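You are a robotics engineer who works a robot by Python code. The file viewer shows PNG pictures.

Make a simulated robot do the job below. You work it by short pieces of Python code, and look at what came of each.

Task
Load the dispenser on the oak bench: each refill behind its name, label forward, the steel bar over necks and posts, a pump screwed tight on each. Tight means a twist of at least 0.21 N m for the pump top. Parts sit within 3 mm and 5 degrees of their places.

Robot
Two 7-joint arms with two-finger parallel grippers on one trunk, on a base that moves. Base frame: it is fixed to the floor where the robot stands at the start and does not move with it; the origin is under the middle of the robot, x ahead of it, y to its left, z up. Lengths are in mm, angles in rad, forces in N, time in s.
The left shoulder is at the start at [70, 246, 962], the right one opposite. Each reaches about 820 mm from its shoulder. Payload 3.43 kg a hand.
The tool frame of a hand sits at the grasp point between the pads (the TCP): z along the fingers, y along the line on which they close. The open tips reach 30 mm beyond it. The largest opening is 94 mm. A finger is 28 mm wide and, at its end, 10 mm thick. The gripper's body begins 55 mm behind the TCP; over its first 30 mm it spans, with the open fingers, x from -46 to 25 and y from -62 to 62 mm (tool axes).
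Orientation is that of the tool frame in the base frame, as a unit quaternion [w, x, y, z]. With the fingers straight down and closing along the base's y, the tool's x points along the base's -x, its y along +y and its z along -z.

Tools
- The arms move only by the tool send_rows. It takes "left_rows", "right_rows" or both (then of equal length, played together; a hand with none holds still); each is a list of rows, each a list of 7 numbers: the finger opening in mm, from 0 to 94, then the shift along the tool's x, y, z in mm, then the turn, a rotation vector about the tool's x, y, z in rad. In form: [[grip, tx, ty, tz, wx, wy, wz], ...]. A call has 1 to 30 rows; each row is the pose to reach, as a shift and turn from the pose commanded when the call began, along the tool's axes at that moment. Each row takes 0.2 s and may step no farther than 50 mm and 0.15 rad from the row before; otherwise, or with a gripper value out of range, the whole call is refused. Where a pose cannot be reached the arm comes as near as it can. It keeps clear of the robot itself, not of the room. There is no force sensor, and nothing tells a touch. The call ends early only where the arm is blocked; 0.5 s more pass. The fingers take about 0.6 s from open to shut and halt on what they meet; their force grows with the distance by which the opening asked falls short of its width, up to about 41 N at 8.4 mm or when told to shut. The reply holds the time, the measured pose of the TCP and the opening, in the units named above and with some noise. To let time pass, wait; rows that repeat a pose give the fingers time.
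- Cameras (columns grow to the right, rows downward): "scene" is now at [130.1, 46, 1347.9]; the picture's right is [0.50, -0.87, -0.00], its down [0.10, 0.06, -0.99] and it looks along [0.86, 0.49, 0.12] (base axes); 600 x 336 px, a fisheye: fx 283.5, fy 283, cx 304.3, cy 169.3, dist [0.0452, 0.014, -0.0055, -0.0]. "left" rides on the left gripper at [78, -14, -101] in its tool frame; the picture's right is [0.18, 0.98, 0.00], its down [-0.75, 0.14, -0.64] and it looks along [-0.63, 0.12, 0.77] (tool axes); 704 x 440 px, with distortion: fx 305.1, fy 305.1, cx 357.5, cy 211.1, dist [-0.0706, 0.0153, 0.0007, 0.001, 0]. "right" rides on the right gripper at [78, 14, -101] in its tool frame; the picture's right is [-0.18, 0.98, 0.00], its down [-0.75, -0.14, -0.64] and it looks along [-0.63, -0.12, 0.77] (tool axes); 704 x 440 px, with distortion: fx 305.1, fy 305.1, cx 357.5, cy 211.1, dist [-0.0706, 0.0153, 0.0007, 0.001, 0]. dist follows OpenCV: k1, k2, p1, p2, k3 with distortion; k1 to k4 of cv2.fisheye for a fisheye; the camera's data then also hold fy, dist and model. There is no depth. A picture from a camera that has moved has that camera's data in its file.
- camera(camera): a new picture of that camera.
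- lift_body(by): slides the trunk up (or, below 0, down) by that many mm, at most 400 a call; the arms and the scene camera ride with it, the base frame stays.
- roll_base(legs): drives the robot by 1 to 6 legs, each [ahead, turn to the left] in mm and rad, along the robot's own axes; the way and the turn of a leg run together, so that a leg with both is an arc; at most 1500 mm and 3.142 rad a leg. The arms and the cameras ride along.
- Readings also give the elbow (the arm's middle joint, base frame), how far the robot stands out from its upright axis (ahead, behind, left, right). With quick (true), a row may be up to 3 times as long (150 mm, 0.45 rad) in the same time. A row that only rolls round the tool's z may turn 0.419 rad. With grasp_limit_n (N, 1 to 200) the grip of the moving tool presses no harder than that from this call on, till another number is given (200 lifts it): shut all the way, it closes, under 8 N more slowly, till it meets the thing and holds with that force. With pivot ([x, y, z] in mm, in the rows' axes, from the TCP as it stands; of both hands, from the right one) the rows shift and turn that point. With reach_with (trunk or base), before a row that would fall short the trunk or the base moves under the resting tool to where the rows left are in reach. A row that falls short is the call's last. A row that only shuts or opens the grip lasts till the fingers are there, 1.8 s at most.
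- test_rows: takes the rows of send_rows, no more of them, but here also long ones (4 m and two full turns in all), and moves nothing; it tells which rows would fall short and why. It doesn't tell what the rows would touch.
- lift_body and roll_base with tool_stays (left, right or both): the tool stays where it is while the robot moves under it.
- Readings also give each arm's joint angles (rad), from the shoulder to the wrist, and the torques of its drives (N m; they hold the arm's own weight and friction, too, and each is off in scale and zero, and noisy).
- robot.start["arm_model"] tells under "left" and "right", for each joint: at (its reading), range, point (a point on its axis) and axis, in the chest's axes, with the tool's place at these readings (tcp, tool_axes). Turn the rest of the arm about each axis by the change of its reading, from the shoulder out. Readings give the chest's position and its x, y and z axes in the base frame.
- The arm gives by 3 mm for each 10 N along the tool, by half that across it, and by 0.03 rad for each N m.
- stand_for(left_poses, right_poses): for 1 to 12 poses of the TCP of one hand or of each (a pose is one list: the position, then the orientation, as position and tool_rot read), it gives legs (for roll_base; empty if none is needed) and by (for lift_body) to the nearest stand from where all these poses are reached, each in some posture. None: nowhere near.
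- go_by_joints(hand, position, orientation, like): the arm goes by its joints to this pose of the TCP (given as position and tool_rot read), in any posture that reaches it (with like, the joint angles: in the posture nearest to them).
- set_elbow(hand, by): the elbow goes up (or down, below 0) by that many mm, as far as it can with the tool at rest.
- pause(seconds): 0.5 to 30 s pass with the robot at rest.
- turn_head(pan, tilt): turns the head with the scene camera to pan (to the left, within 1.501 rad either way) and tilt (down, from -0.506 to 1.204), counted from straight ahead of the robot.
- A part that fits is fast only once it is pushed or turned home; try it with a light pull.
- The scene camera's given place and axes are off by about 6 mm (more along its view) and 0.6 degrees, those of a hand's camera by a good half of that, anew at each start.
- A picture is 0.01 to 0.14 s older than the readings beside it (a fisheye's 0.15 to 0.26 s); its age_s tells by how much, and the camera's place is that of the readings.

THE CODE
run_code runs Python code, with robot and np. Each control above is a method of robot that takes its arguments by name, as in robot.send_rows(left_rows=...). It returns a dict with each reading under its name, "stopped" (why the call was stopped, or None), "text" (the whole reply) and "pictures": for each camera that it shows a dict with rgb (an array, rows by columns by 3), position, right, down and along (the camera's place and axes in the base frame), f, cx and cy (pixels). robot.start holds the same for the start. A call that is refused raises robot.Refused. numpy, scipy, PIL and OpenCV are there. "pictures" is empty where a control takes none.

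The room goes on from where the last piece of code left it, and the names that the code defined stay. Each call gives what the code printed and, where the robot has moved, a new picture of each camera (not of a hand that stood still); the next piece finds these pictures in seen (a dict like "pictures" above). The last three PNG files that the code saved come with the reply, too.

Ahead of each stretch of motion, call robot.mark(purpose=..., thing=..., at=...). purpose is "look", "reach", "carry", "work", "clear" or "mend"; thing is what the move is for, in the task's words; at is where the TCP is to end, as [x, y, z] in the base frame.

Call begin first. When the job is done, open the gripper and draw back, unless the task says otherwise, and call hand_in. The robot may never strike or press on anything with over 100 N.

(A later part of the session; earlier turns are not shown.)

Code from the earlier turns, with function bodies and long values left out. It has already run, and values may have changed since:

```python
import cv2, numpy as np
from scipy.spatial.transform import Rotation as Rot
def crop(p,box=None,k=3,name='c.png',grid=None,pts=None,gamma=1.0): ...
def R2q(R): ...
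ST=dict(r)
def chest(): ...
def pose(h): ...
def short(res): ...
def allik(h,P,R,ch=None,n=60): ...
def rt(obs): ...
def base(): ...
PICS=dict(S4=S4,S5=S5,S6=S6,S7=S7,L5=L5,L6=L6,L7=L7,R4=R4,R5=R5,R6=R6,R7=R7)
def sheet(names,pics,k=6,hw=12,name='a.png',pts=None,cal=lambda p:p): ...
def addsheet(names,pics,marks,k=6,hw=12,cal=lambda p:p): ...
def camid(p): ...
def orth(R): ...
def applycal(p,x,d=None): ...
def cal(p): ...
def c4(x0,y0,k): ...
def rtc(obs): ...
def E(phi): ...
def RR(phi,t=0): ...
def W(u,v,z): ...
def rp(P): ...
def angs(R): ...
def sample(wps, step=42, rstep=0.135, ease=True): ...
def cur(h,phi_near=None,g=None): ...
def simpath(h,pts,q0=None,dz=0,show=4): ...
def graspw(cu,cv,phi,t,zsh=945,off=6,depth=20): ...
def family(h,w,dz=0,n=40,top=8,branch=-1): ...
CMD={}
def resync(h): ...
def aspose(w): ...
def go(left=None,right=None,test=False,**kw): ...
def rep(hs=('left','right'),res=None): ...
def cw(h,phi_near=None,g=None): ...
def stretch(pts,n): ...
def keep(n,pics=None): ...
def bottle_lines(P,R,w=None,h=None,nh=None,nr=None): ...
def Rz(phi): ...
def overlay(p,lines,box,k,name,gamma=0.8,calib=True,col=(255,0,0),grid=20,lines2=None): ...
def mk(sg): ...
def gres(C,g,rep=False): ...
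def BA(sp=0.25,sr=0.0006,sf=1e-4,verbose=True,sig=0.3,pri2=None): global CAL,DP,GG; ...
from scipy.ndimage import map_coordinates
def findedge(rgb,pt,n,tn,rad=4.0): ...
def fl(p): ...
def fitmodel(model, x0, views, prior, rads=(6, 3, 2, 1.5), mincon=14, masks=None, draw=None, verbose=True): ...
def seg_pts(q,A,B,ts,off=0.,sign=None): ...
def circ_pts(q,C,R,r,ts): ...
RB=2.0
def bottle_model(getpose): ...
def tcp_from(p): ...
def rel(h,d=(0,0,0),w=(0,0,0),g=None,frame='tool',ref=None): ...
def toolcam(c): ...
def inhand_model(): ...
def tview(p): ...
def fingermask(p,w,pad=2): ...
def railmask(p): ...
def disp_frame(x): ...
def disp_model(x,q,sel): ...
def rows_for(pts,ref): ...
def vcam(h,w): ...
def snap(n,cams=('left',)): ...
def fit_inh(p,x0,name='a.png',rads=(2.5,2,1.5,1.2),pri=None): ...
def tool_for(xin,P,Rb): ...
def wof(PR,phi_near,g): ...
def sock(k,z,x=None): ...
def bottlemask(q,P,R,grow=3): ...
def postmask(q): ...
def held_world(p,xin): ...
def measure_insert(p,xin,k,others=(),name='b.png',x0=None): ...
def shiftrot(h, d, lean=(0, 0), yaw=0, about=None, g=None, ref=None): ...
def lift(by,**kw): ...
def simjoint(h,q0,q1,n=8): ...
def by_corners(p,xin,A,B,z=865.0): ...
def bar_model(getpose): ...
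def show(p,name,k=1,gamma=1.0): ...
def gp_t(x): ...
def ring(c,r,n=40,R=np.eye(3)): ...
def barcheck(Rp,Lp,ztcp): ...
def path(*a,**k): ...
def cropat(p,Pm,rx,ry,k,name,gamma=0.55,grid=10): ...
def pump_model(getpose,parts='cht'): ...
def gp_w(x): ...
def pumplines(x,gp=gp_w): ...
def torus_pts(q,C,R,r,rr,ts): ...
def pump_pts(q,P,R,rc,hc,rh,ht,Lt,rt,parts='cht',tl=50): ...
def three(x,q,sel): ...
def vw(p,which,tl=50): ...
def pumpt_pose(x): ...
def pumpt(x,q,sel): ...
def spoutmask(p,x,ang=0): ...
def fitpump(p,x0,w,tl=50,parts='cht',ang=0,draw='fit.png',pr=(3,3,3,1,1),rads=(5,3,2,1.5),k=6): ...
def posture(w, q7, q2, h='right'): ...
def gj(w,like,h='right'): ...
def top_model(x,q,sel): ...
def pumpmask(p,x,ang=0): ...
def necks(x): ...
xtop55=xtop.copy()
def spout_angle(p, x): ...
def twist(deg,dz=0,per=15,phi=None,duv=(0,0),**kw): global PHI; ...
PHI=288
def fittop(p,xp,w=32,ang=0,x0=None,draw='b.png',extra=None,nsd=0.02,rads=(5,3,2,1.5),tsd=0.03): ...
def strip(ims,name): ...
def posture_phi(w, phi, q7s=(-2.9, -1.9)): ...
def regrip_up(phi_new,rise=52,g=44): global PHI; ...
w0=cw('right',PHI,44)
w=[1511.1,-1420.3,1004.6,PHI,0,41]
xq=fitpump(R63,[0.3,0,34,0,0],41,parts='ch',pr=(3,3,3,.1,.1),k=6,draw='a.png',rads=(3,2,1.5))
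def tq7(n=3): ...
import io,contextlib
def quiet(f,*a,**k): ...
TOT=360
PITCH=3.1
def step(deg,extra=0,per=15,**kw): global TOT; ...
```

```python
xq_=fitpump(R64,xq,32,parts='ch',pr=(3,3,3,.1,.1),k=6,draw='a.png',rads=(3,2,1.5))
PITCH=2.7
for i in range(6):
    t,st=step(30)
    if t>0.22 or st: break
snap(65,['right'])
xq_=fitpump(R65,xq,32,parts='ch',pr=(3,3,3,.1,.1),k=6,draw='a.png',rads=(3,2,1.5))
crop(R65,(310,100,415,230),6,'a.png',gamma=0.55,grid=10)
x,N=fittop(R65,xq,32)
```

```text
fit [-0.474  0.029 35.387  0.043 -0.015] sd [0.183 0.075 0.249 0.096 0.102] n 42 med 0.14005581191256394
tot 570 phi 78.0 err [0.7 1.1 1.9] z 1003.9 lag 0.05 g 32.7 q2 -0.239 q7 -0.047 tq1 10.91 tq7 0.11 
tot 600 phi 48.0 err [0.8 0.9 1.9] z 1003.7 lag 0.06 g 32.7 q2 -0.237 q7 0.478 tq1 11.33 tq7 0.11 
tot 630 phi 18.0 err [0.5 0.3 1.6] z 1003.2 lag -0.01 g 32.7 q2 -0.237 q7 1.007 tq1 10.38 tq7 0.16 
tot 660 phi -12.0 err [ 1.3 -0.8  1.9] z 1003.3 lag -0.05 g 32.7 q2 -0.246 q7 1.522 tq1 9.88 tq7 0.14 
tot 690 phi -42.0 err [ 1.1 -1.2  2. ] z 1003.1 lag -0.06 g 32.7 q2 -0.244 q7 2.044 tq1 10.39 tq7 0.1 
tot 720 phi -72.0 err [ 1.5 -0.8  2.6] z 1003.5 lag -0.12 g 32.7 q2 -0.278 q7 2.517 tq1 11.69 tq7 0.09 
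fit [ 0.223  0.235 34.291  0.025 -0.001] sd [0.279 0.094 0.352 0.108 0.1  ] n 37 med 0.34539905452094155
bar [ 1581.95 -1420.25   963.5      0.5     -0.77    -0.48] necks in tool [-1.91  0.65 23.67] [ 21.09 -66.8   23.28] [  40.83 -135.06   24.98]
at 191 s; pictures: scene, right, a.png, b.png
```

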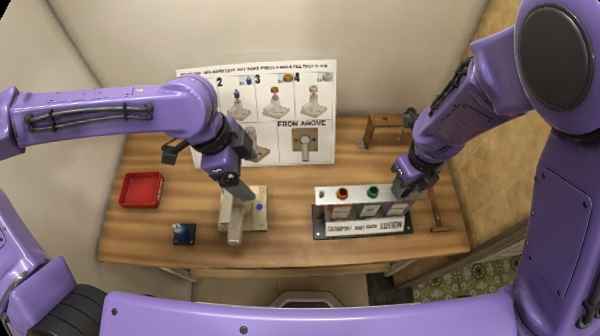

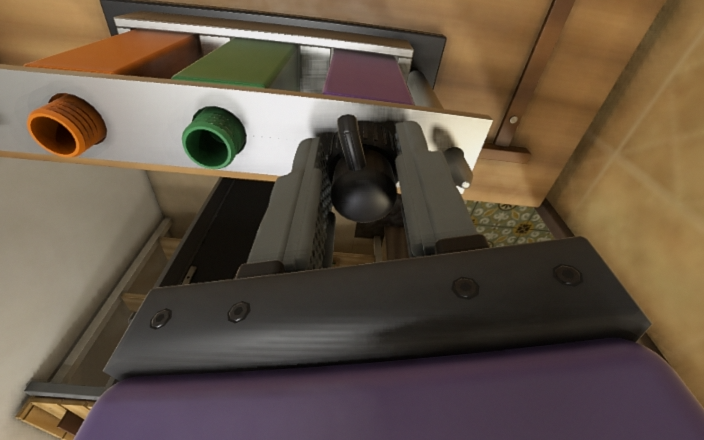

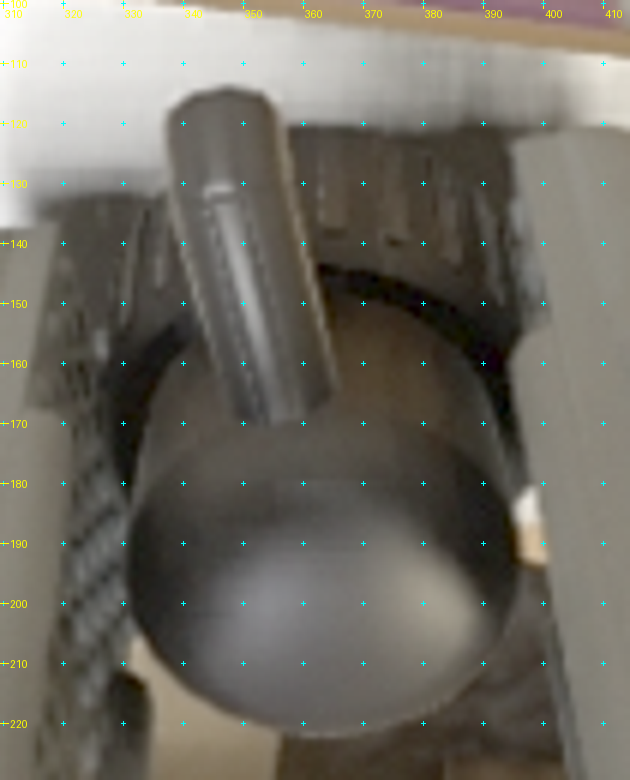

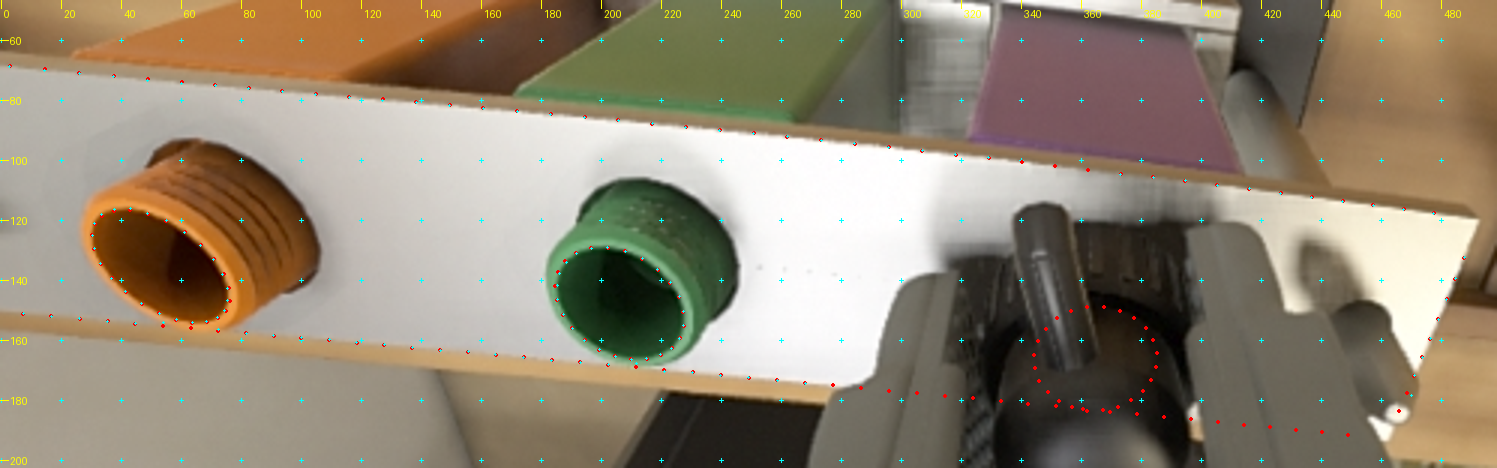

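```python
zc=quiet(regrip_up,288)
w0=cw('right',PHI,44); w=[1511.0,-1420.0,1002.0,PHI,0,41]
go(right=path([w0,w],step=18))
snap(66,['right'])
xq=fitpump(R66,[0.0,0,34.5,0,0],41,parts='ch',pr=(3,3,3,.1,.1),k=6,draw='a.png',rads=(3,2,1.5))
x,N=fittop(R66,xq,41)
```

```text
right [ 1511.5 -1418.5  1002.9] ang [288.    0.1   0.1] g 41.4 q [2.578, 0.318, 0.206, 2.243, -0.675, -0.606, -2.566] el [ 1403. -1269.  1474.] | err [0.5 1.5 0.9] [-0.002 -0.001  0.   ]
    tq [12.19, -1.27, 3.12, -3.1, -0.13, 0.08, 0.01] t 199.7 chest z 1254.4
fit [ 3.327  0.26  30.25  -0.     0.001] sd [0.227 0.073 0.337 0.096 0.1  ] n 48 med 0.4843192919757382
bar [ 1582.58 -1421.37   962.04     0.46    -0.96    -0.41] necks in tool [ 1.51  0.98 24.32] [ 24.46 -66.48  23.77] [  44.28 -134.72   25.34]
at 200 s; pictures: scene, right, a.png, b.png
```

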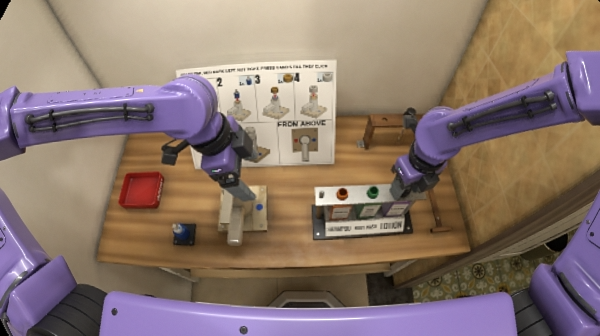

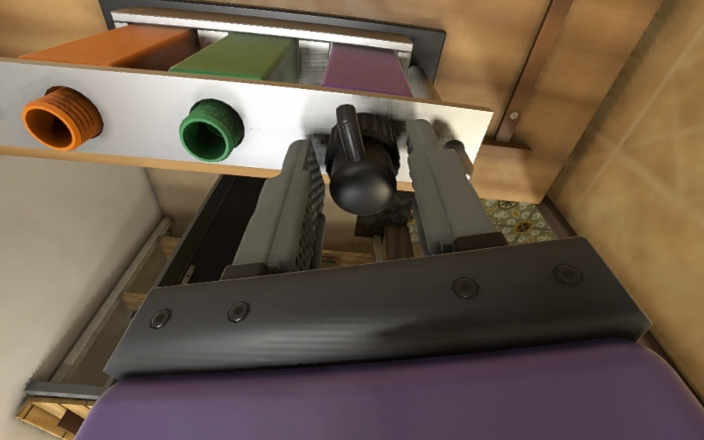

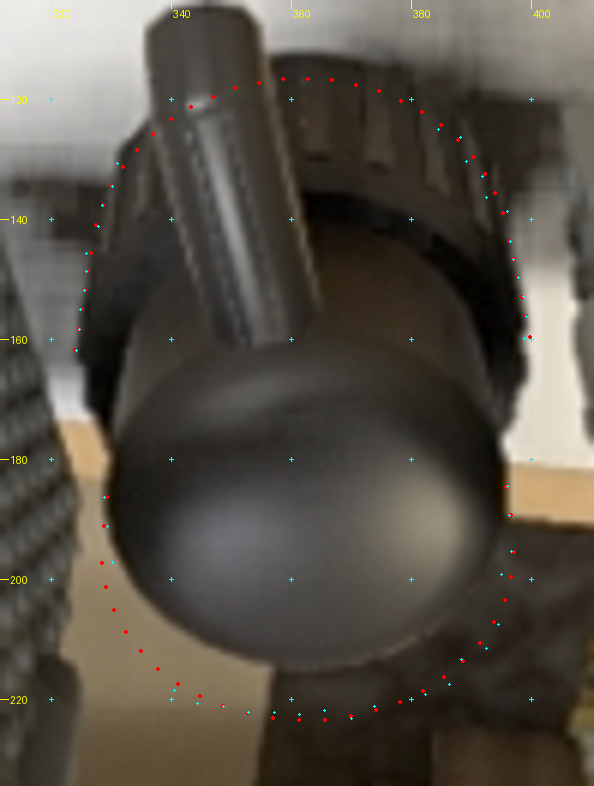

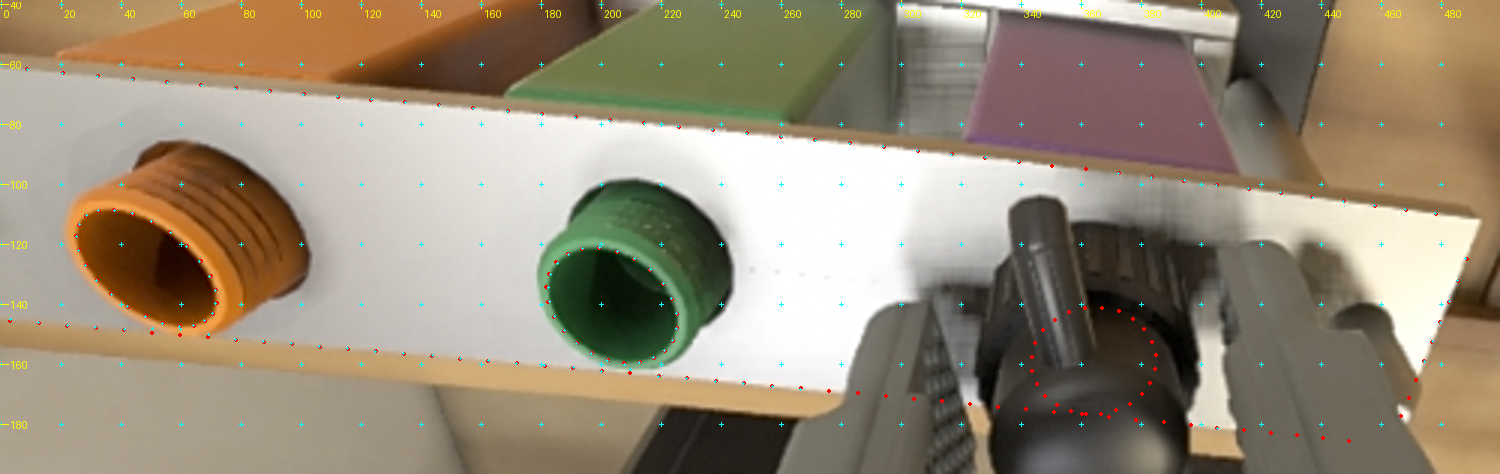

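```python
def fitpump2(p,w,z0=34.5,draw='a.png',ang=0,k=6):
    # coarse search along x, then fit
    T=tview(p); T['parts']='ch'; rgb=fl(T); best=[]
    for dx in np.arange(-5,5.1,0.5):
        for dy in np.arange(-3,3.1,0.5):
            x=[dx,dy,z0,0,0]; uv,n,_=pumpt(x,T,None)
            f=lambda d:np.stack([map_coordinates(rgb[...,c],[(uv+d*n)[:,1],(uv+d*n)[:,0]],order=1) for c in range(3)],1)
            best.append((np.sqrt(np.linalg.norm(f(1)-f(-1),axis=1)).mean(),dx,dy))
    s,dx,dy=max(best)
    return fitpump(p,[dx,dy,z0,0,0],w,parts='ch',pr=(2,2,1.5,.1,.1),k=k,draw=draw,rads=(2,1.5),ang=ang)
xq=fitpump2(R66,41)
```

```text
fit [ 3.581  0.434 34.981 -0.032 -0.022] sd [0.217 0.079 0.285 0.108 0.107] n 58 med 0.3391299523199674
at 200 s; pictures: a.png
```

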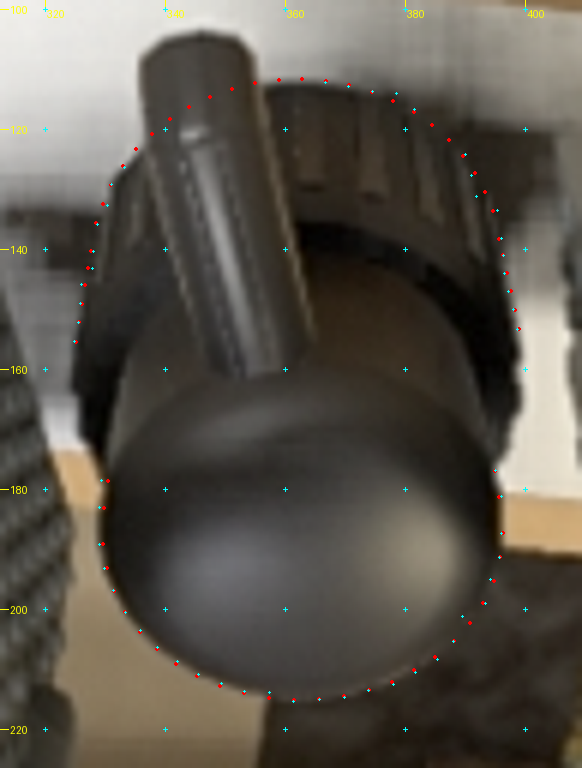

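```python
w=[1512.1,-1422.3,1002.0,PHI,0,41]
go(right=[w])
snap(67,['right'])
xq=fitpump2(R67,41)
```

```text
right [ 1511.6 -1420.9  1002.6] ang [288.   -0.1  -0. ] g 41.4 q [2.569, 0.316, 0.213, 2.231, -0.67, -0.611, -2.566] el [ 1406. -1270.  1471.] | err [-0.5  1.4  0.6] [0.    0.002 0.   ]
    tq [12.03, -0.41, 3.18, -3.35, -0.06, -0.12, 0.05] t 200.2 chest z 1254.4
fit [-0.217  0.465 34.715  0.013 -0.017] sd [0.175 0.058 0.229 0.094 0.104] n 58 med 0.20303677573236537
at 200 s; pictures: scene, right, a.png
```

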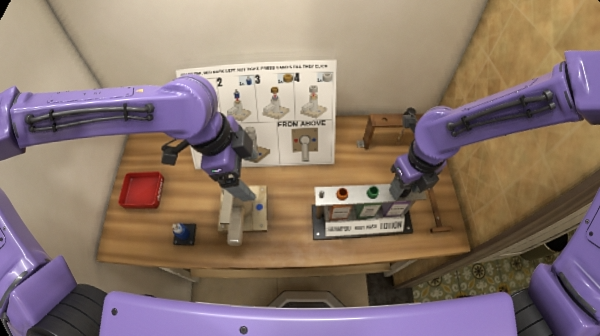

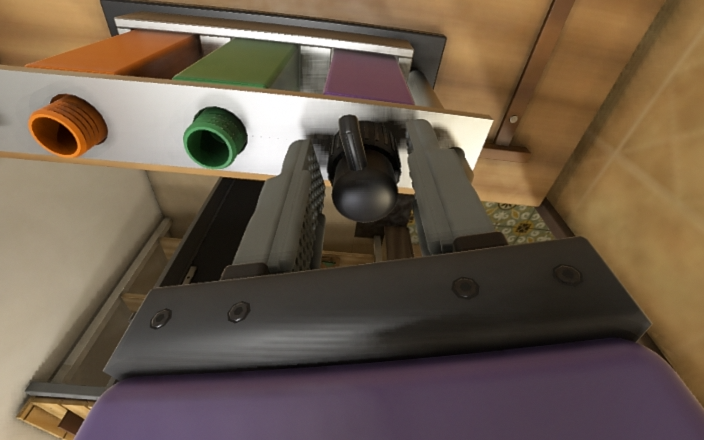

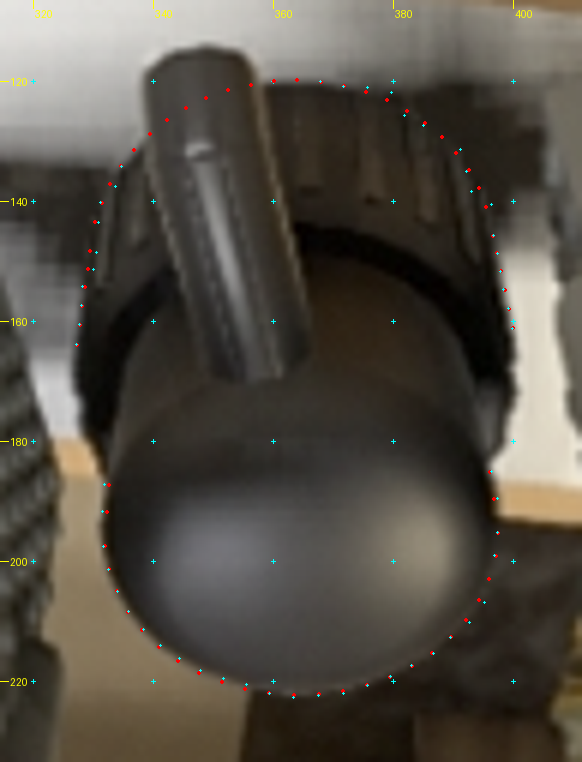

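```python
robot.mark(purpose='work',thing='pump',at=list(W(1512.1,-1421.3,999)))
go(right=[cw('right',PHI,0)],grasp_limit_n=14)
for i in range(12):
    t,st=step(30,extra=0.4 if i==0 else 0,duv=(0,0.5) if i<2 else (0,0))
    if t>0.22 or st: break
snap(68,['right'])
xq_=fitpump2(R68,32)
crop(R68,(310,100,415,230),6,'a.png',gamma=0.55,grid=10)
x,N=fittop(R68,xq,32)
```

```text
right [ 1511.6 -1421.2  1002.6] ang [288.   -0.1  -0. ] g 32.7 q [2.567, 0.318, 0.213, 2.229, -0.67, -0.613, -2.567] el [ 1406. -1270.  1471.] | err [-0.5  1.1  0.6] [0.    0.002 0.   ]
    tq [12.62, -0.34, 3.53, -2.71, -0.14, 0.07, 0.07] t 201.4 chest z 1254.4
tot 750 phi 258.0 err [-1.5  0.3  1.3] z 1002.7 lag 0.15 g 32.7 q2 0.206 q7 -2.225 tq1 12.53 tq7 0.12 
tot 780 phi 228.0 err [-1.5 -0.2  1.2] z 1002.4 lag -0.27 g 32.7 q2 0.105 q7 -1.901 tq1 10.87 tq7 0.16 
tot 810 phi 198.0 err [-1.6  0.1  1.3] z 1002.2 lag -0.16 g 32.7 q2 0.014 q7 -1.573 tq1 10.74 tq7 0.14 
tot 840 phi 168.0 err [1.  0.7 0.3] z 1001.0 lag -0.16 g 32.7 q2 -0.086 q7 -1.285 tq1 11.51 tq7 0.03 
tot 870 phi 138.0 err [0.3 0.1 1.4] z 1001.9 lag 0.28 g 32.7 q2 -0.161 q7 -0.934 tq1 11.45 tq7 0.11 
tot 900 phi 108.0 err [0.6 0.5 1.3] z 1001.5 lag 0.02 g 32.7 q2 -0.239 q7 -0.569 tq1 12.32 tq7 0.15 
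tot 930 phi 78.0 err [0.2 1.7 1.2] z 1001.2 lag 0.31 g 32.7 q2 -0.244 q7 -0.044 tq1 12.24 tq7 0.09 
tot 960 phi 48.0 err [2.1 0.6 1.5] z 1001.3 lag -0.11 g 32.7 q2 -0.239 q7 0.494 tq1 11.69 tq7 0.2 
tot 990 phi 18.0 err [2.4 0.8 1.3] z 1000.9 lag 0.15 g 32.7 q2 -0.239 q7 1.021 tq1 12.73 tq7 0.12 
tot 1020 phi -12.0 err [ 2.3 -0.6 -0.3] z 999.0 lag -0.16 g 32.7 q2 -0.243 q7 1.541 tq1 12.62 tq7 0.09 
tot 1050 phi -42.0 err [ 2.  -0.9 -0.3] z 998.8 lag 0.28 g 32.7 q2 -0.248 q7 2.051 tq1 11.25 tq7 0.17 
tot 1080 phi -72.0 err [-0.3 -1.4  1.1] z 1000.0 lag 0.02 g 32.7 q2 -0.272 q7 2.525 tq1 12.18 tq7 0.17 
fit [-0.764  0.278 34.926 -0.025 -0.003] sd [0.22  0.094 0.282 0.106 0.1  ] n 40 med 0.20863234376431886
bar [ 1581.9  -1421.33   963.32     0.5     -0.55     0.01] necks in tool [-2.6  -0.15 20.16] [ 19.57 -67.88  22.08] [  40.14 -135.85   22.35]
at 213 s; pictures: scene, right, a.png, b.png
```

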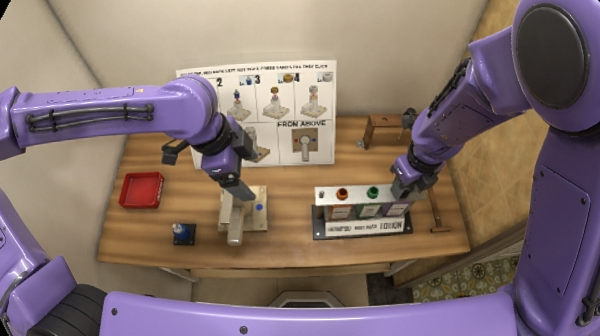

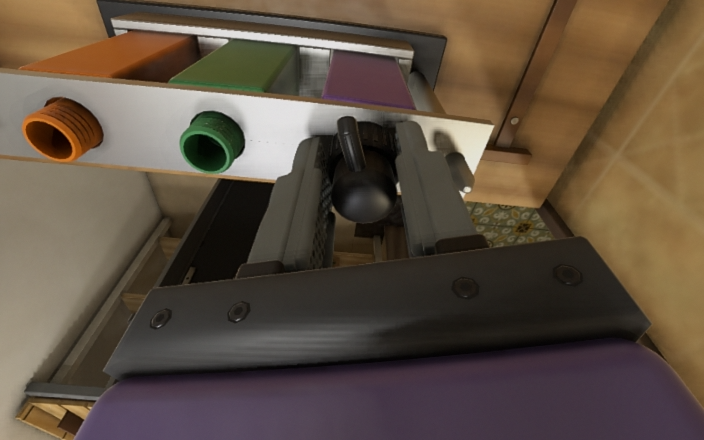

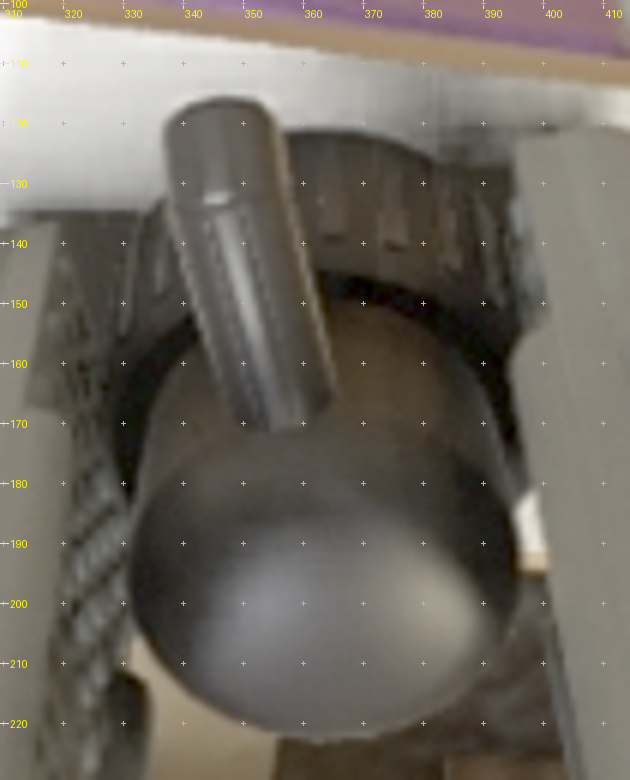

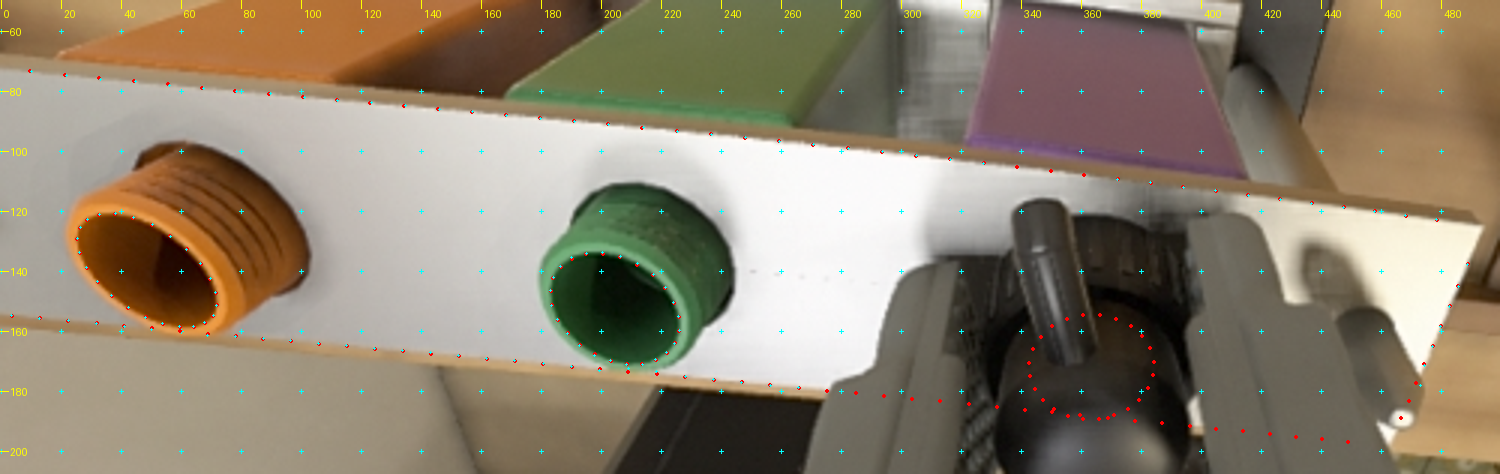

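```python
for i in range(2):
    t,st=step(10)
    if t>0.26 or st: break
snap(69,['right','left'])
crop(R69,(310,100,415,230),6,'a.png',gamma=0.55,grid=10)
x,N=fittop(R69,xq,32,x0=np.r_[xtop55[:3],0.7,xtop55[4:]])
crop(L69,(295,215,350,275),12,'c.png',gamma=0.6);
```

```text
tot 1090 phi -82.0 err [-0.   0.3  0.7] z 999.5 lag -0.30 g 32.7 q2 -0.279 q7 2.683 tq1 10.86 tq7 0.29 
bar [ 1582.96 -1421.5    962.05     0.44    -0.6      0.21] necks in tool [-1.94 -0.14 19.72] [  8.32 -70.65  22.1 ] [  16.96 -141.14   22.49]
at 214 s; pictures: scene, right, a.png, b.png, c.png
```

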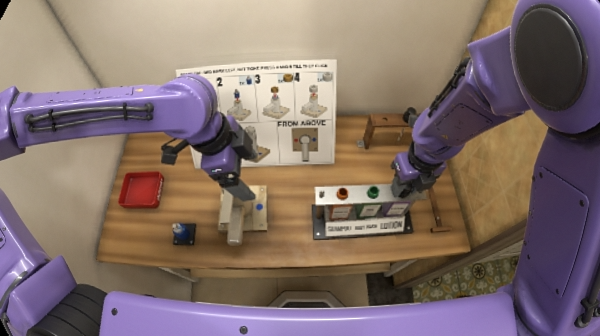

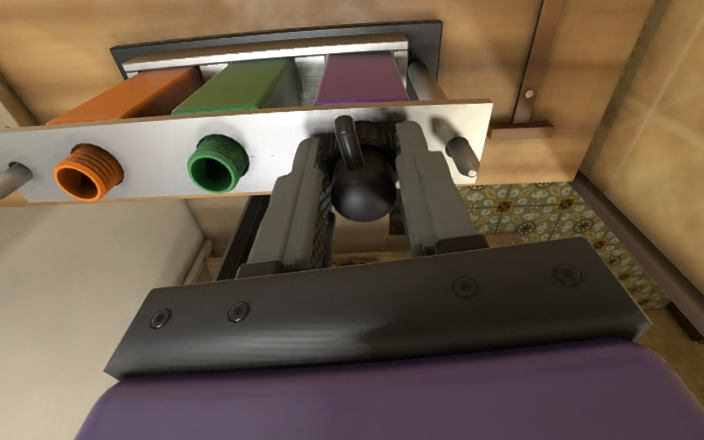

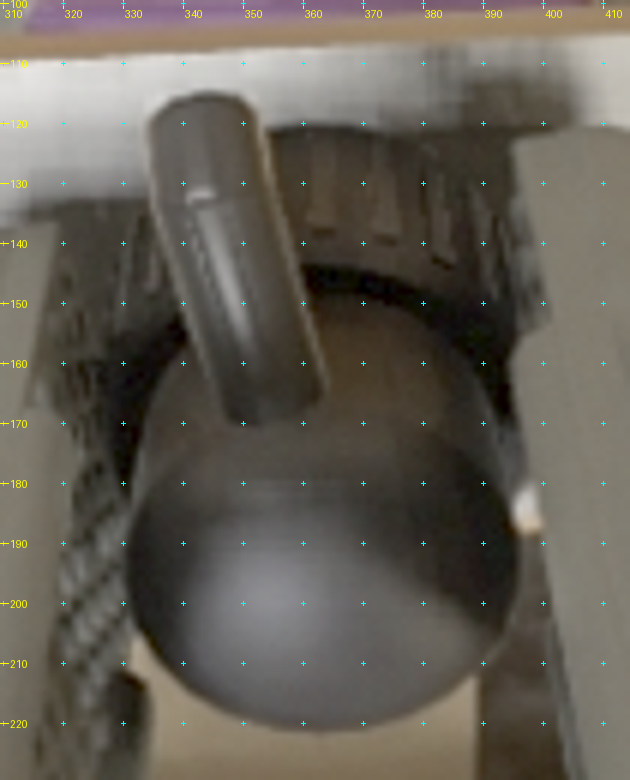

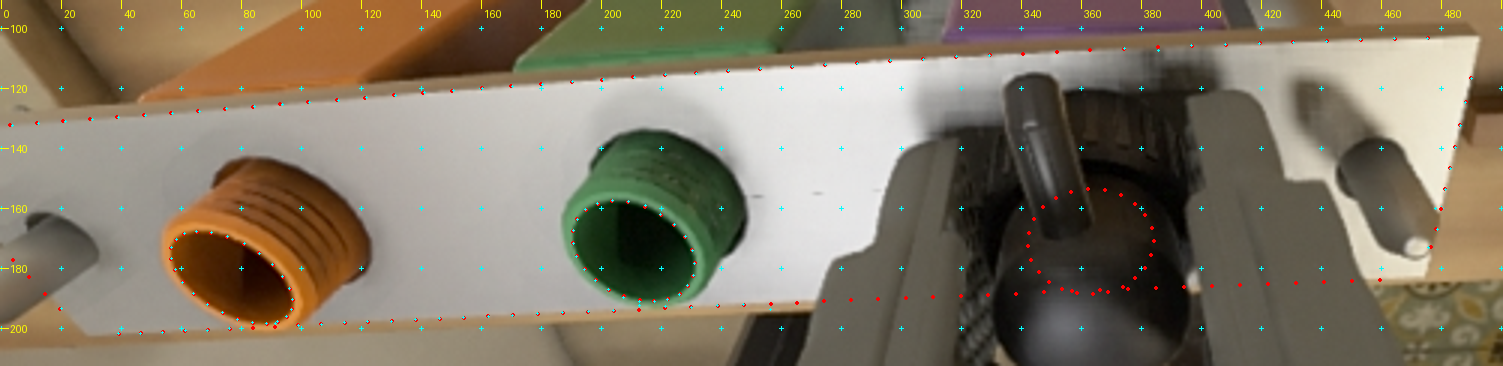

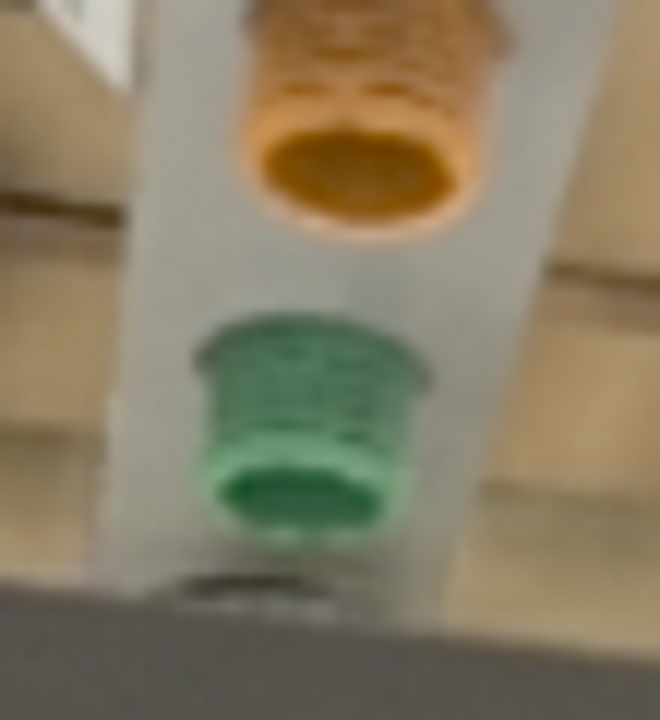

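```python
def spout_px(p):
    # column of the spout's tip section against its background (row band near the tip)
    crop(p,(320,105,400,180),8,'a.png',gamma=0.55,grid=10)
ims=[crop(R68,(325,108,395,178),6,'a.png',gamma=0.55,grid=10),crop(R69,(325,108,395,178),6,'a.png',gamma=0.55,grid=10)]
for i in range(3):
    t,st=step(3,grasp_limit_n=30)
    snap(70+i,['right']); ims.append(crop(PICS['R%d'%(70+i)],(325,108,395,178),6,'a.png',gamma=0.55,grid=10))
    if t>0.45 or st: break
strip(ims,'a.png')
```

```text
tot 1093 phi -85.0 err [-0.1  0.2  0.7] z 999.5 lag -0.61 g 32.1 q2 -0.288 q7 2.716 tq1 11.52 tq7 0.33 
tot 1096 phi -88.0 err [-0.1  0.1  0.6] z 999.4 lag -0.57 g 32.0 q2 -0.281 q7 2.777 tq1 10.94 tq7 0.35 
tot 1099 phi -91.0 err [-0.2  0.7  0.6] z 999.4 lag -0.59 g 31.8 q2 -0.288 q7 2.812 tq1 11.13 tq7 0.28
at 216 s; pictures: scene, right
```

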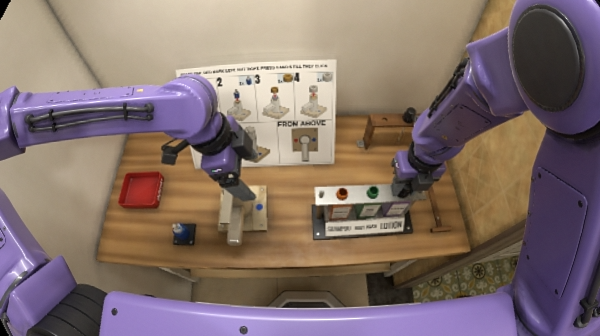

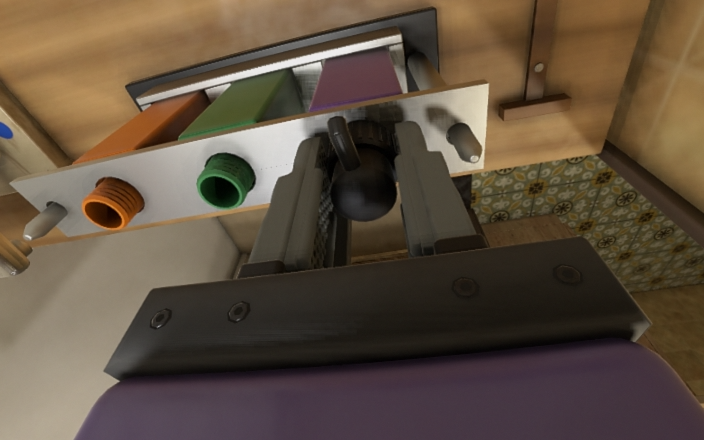

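```python
ims=[crop(p,(320,108,400,200),4,'t.png',gamma=0.55,grid=10) for p in(R68,R69,R70,R71,R72)]
strip(ims,'strip1.png')
crop(R72,(290,90,430,240),7,'b.png',gamma=0.55,grid=10);
```

```text
at 216 s; pictures: t.png, strip1.png, b.png
```

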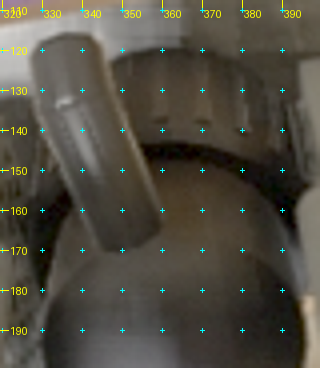

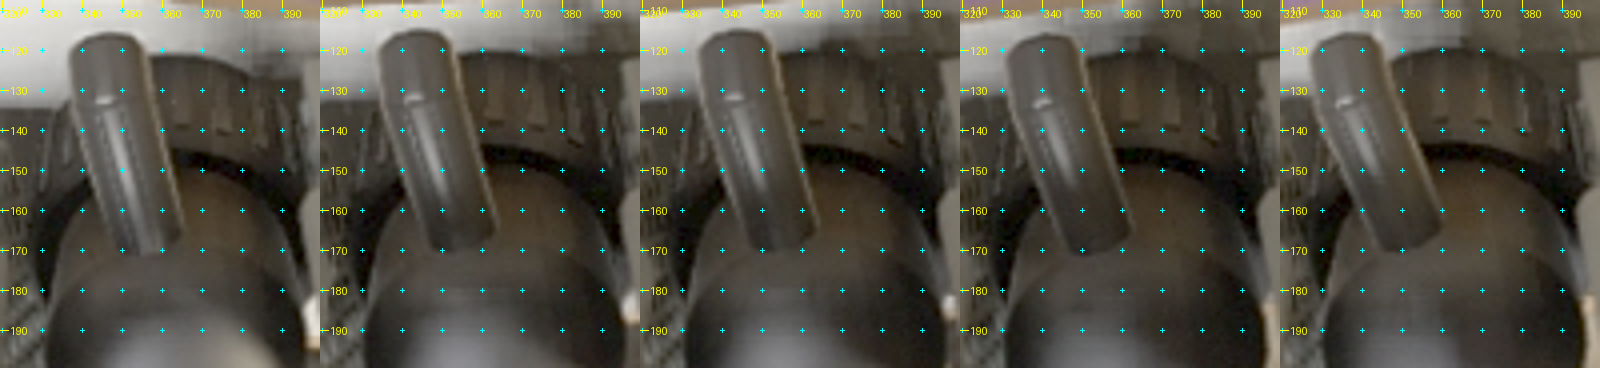

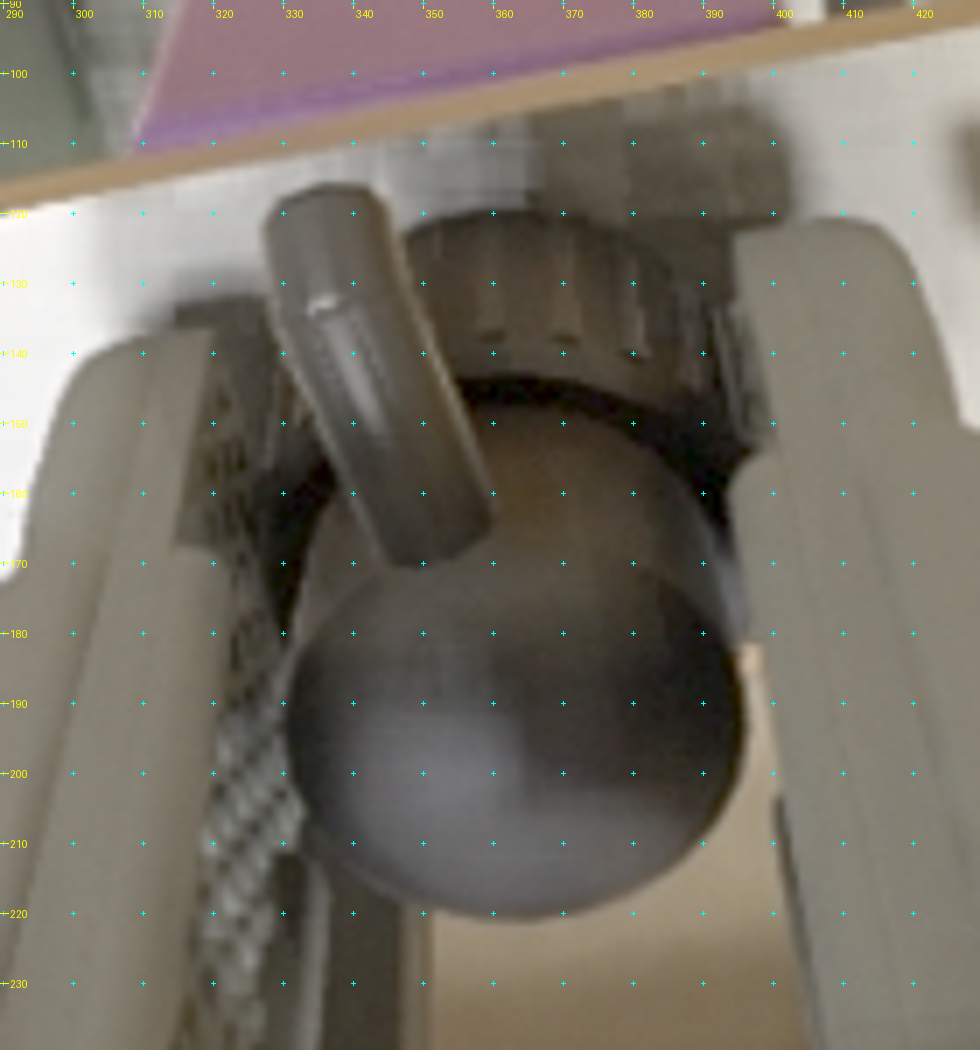

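```python
go(right=[cw('right',PHI,0)],grasp_limit_n=200)
snap(73,['right'])
ims=[crop(p,(315,108,395,200),4,'t.png',gamma=0.55,grid=10) for p in(R72,R73)]
for i in range(2):
    t,st=step(3.5)
    snap(74+i,['right']); ims.append(crop(PICS['R%d'%(74+i)],(315,108,395,200),4,'t.png',gamma=0.55,grid=10))
    if t>0.55 or st: break
strip(ims,'strip2.png')
```

```text
right [ 1512.  -1420.6   999.3] ang [269.5  -0.    0. ] g 31.4 q [2.62, -0.288, -0.01, 2.231, 0.754, -0.52, 2.815] el [ 1571. -1264.  1482.] | err [-0.1  0.7  0.5] [ 0.     0.    -0.008]
    tq [10.64, 2.75, -2.17, -2.22, 0.17, 0.03, 0.35] t 216.7 chest z 1254.7
tot 1102.5 phi -94.5 err [-0.7  1.3 -0.3] z 998.4 lag -0.70 g 31.4 q2 -0.284 q7 2.875 tq1 11.74 tq7 0.31 
tot 1106.0 phi -98.0 err [-0.7  1.1 -0.4] z 998.3 lag -1.02 g 31.4 q2 -0.278 q7 2.946 tq1 12.21 tq7 0.56
at 218 s; pictures: scene, right, t.png, strip2.png
```

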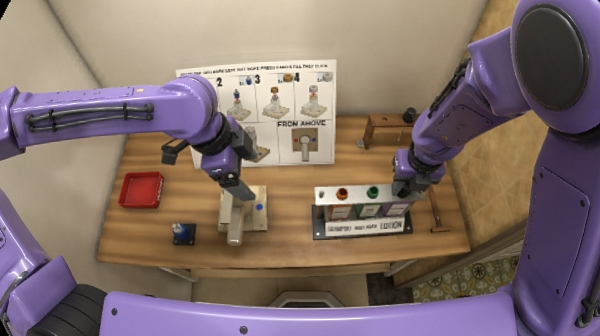

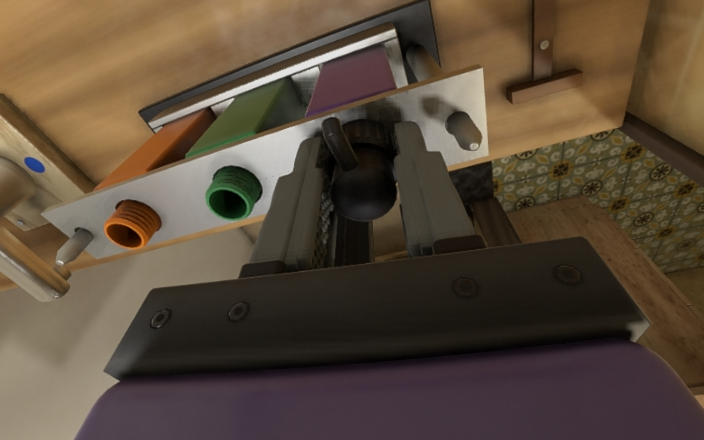

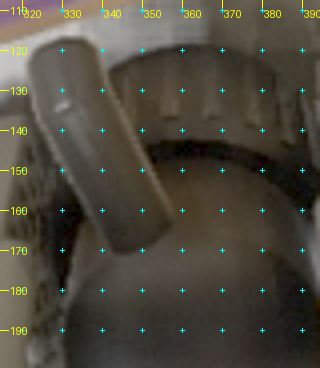

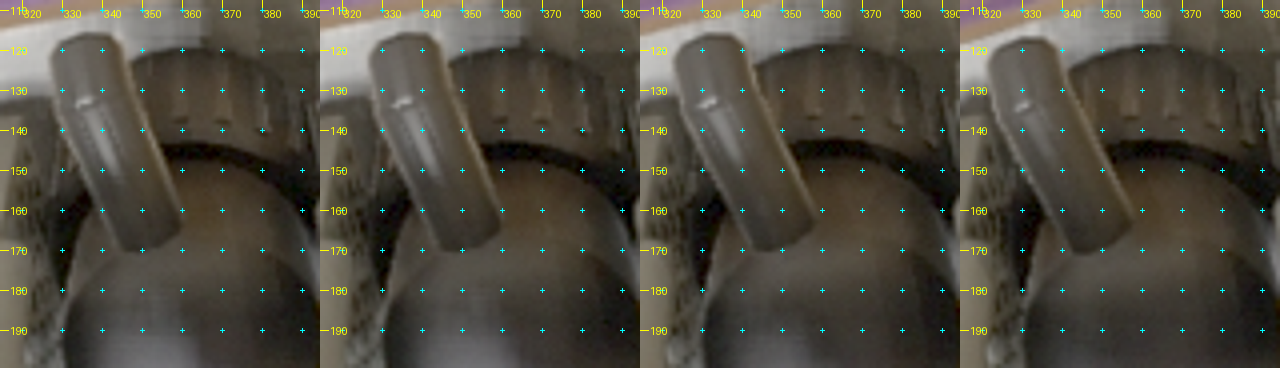

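```python
crop(R75,(280,20,430,140),8,'b.png',gamma=0.8,grid=10)
crop(R58,(300,20,450,140),8,'a.png',gamma=0.8,grid=10)
print(RB)
```

```text
2.0
at 218 s; pictures: b.png, a.png
```

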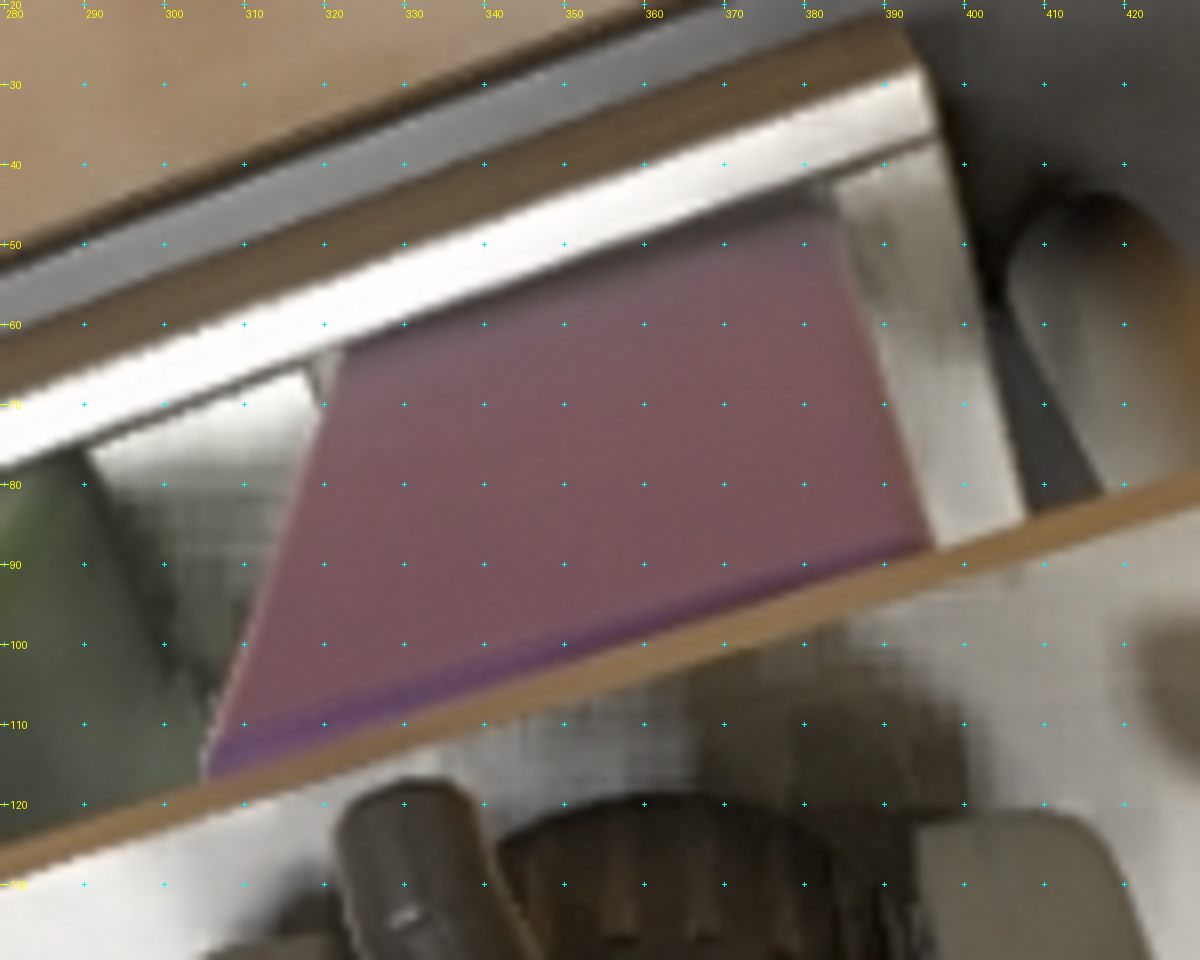

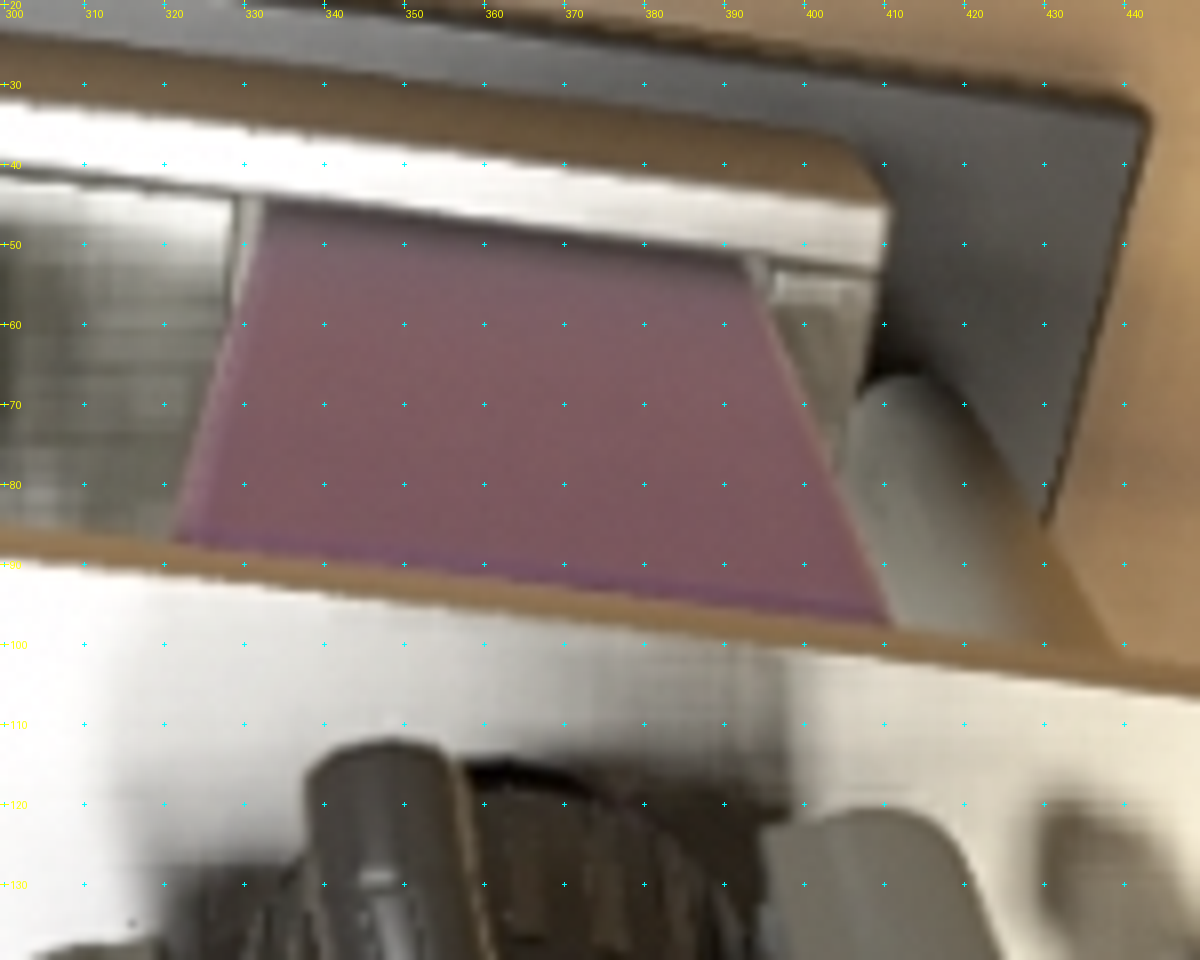

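```python
w0=cw('right',PHI,44); print(w0)
P2=[1436.9,-1656.2]
wps=[w0,[1512,-1422,1040,PHI+3,0,44],[1508,-1445,1062,PHI+25,0,45],[1470,-1560,1062,20,0,48],[1438,-1650,1040,106,0,50],[*P2,1018,110,0,50]]
s=path(wps,step=42,rstep=0.145); print(len(s))
q1=simpath('right',s)
for nk in([1582.8,-1420.5,1004],[1652.8,-1419.5,1004]):
    for q7,q2 in((-2.75,0.2),(-2.75,0.35),(-2.75,0.5),(2.9,-0.28)):
        q,ph,el,e=posture(nk,q7,q2); print(nk[0],np.round(q,2),round(ph),el)
    for q7,q2 in((-2.75,0.2),(-2.75,0.35),(-2.75,0.5)):
        q,ph,el,e=posture([*nk[:2],1128],q7,q2); print('   hi',np.round(q,2),round(ph),el)
```

```text
[np.float64(1512.1000000000001), np.float64(-1421.3), np.float64(998.7049999999996), np.float64(-98.0), np.float64(-0.0), 44]
27
   [ 1508. -1443.  1062.   -74.     0.] [ 2.77 -0.24 -0.01  2.17  0.58 -0.73  2.78] err 0.0 0.0 el [ 1558. -1230.  1507.]
   [ 1497. -1483.  1062.   -41.     0.] [ 2.67 -0.1  -0.01  2.02  0.35 -0.77  2.38] err 0.0 0.0 el [ 1519. -1256.  1498.]
   [ 1482. -1525.  1062.    -8.     0.] [ 2.56  0.04  0.03  1.84  0.14 -0.85  1.97] err 0.0 0.0 el [ 1478. -1280.  1481.]
   [ 1468. -1565.  1062.    24.     0.] [ 2.45  0.18  0.12  1.65 -0.04 -0.97  1.54] err 0.0 0.0 el [ 1439. -1300.  1457.]
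   [ 1455. -1598.  1059.    57.     0.] [ 2.33  0.3   0.24  1.48 -0.18 -1.1   1.08] err 0.0 0.0 el [ 1408. -1317.  1427.]
   [ 1443. -1631.  1049.    90.     0.] [ 2.18  0.38  0.39  1.29 -0.29 -1.22  0.57] err 0.0 0.0 el [ 1389. -1335.  1388.]
   [ 1437. -1656.  1018.   110.     0.] [ 2.01  0.39  0.49  1.1  -0.34 -1.27  0.22] err 0.0 0.0 el [ 1390. -1354.  1346.]
1582.8 [ 2.51  0.2   0.4   2.2  -0.65 -0.64 -2.75] 310 [ 1442. -1289.  1469.]
1582.8 [ 2.43  0.35  0.48  2.2  -0.84 -0.77 -2.75] 321 [ 1402. -1296.  1448.]
1582.8 [ 2.33  0.5   0.59  2.2  -0.97 -0.94 -2.75] 329 [ 1364. -1300.  1418.]
1582.8 [ 2.66 -0.28  0.22  2.2   0.46 -0.5   2.9 ] 290 [ 1576. -1255.  1486.]
   hi [ 2.89  0.2   0.4   2.19 -0.13 -0.96 -2.75] 296 [ 1445. -1195.  1525.]
   hi [ 2.81  0.35  0.48  2.19 -0.32 -1.04 -2.75] 307 [ 1405. -1209.  1509.]
   hi [ 2.72  0.5   0.59  2.19 -0.47 -1.16 -2.75] 318 [ 1366. -1224.  1484.]
1652.8 [ 2.35  0.2   0.65  2.1  -0.79 -0.81 -2.75] 330 [ 1448. -1318.  1440.]
1652.8 [ 2.21  0.35  0.77  2.1  -0.94 -1.   -2.75] 339 [ 1407. -1332.  1405.]
1652.8 [ 2.02  0.5   0.95  2.1  -1.05 -1.24 -2.75] 347 [ 1369. -1341.  1355.]
1652.8 [ 2.63 -0.28  0.41  2.1   0.18 -0.53  2.9 ] 315 [ 1581. -1261.  1481.]
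   hi [ 2.73  0.2   0.65  2.1  -0.24 -1.04 -2.75] 314 [ 1450. -1232.  1510.]
   hi [ 2.6   0.35  0.77  2.1  -0.43 -1.16 -2.75] 326 [ 1410. -1257.  1483.]
   hi [ 2.41  0.5   0.95  2.1  -0.59 -1.35 -2.75] 338 [ 1371. -1285.  1441.]
at 218 s; pictures: none, as the robot has not moved
```

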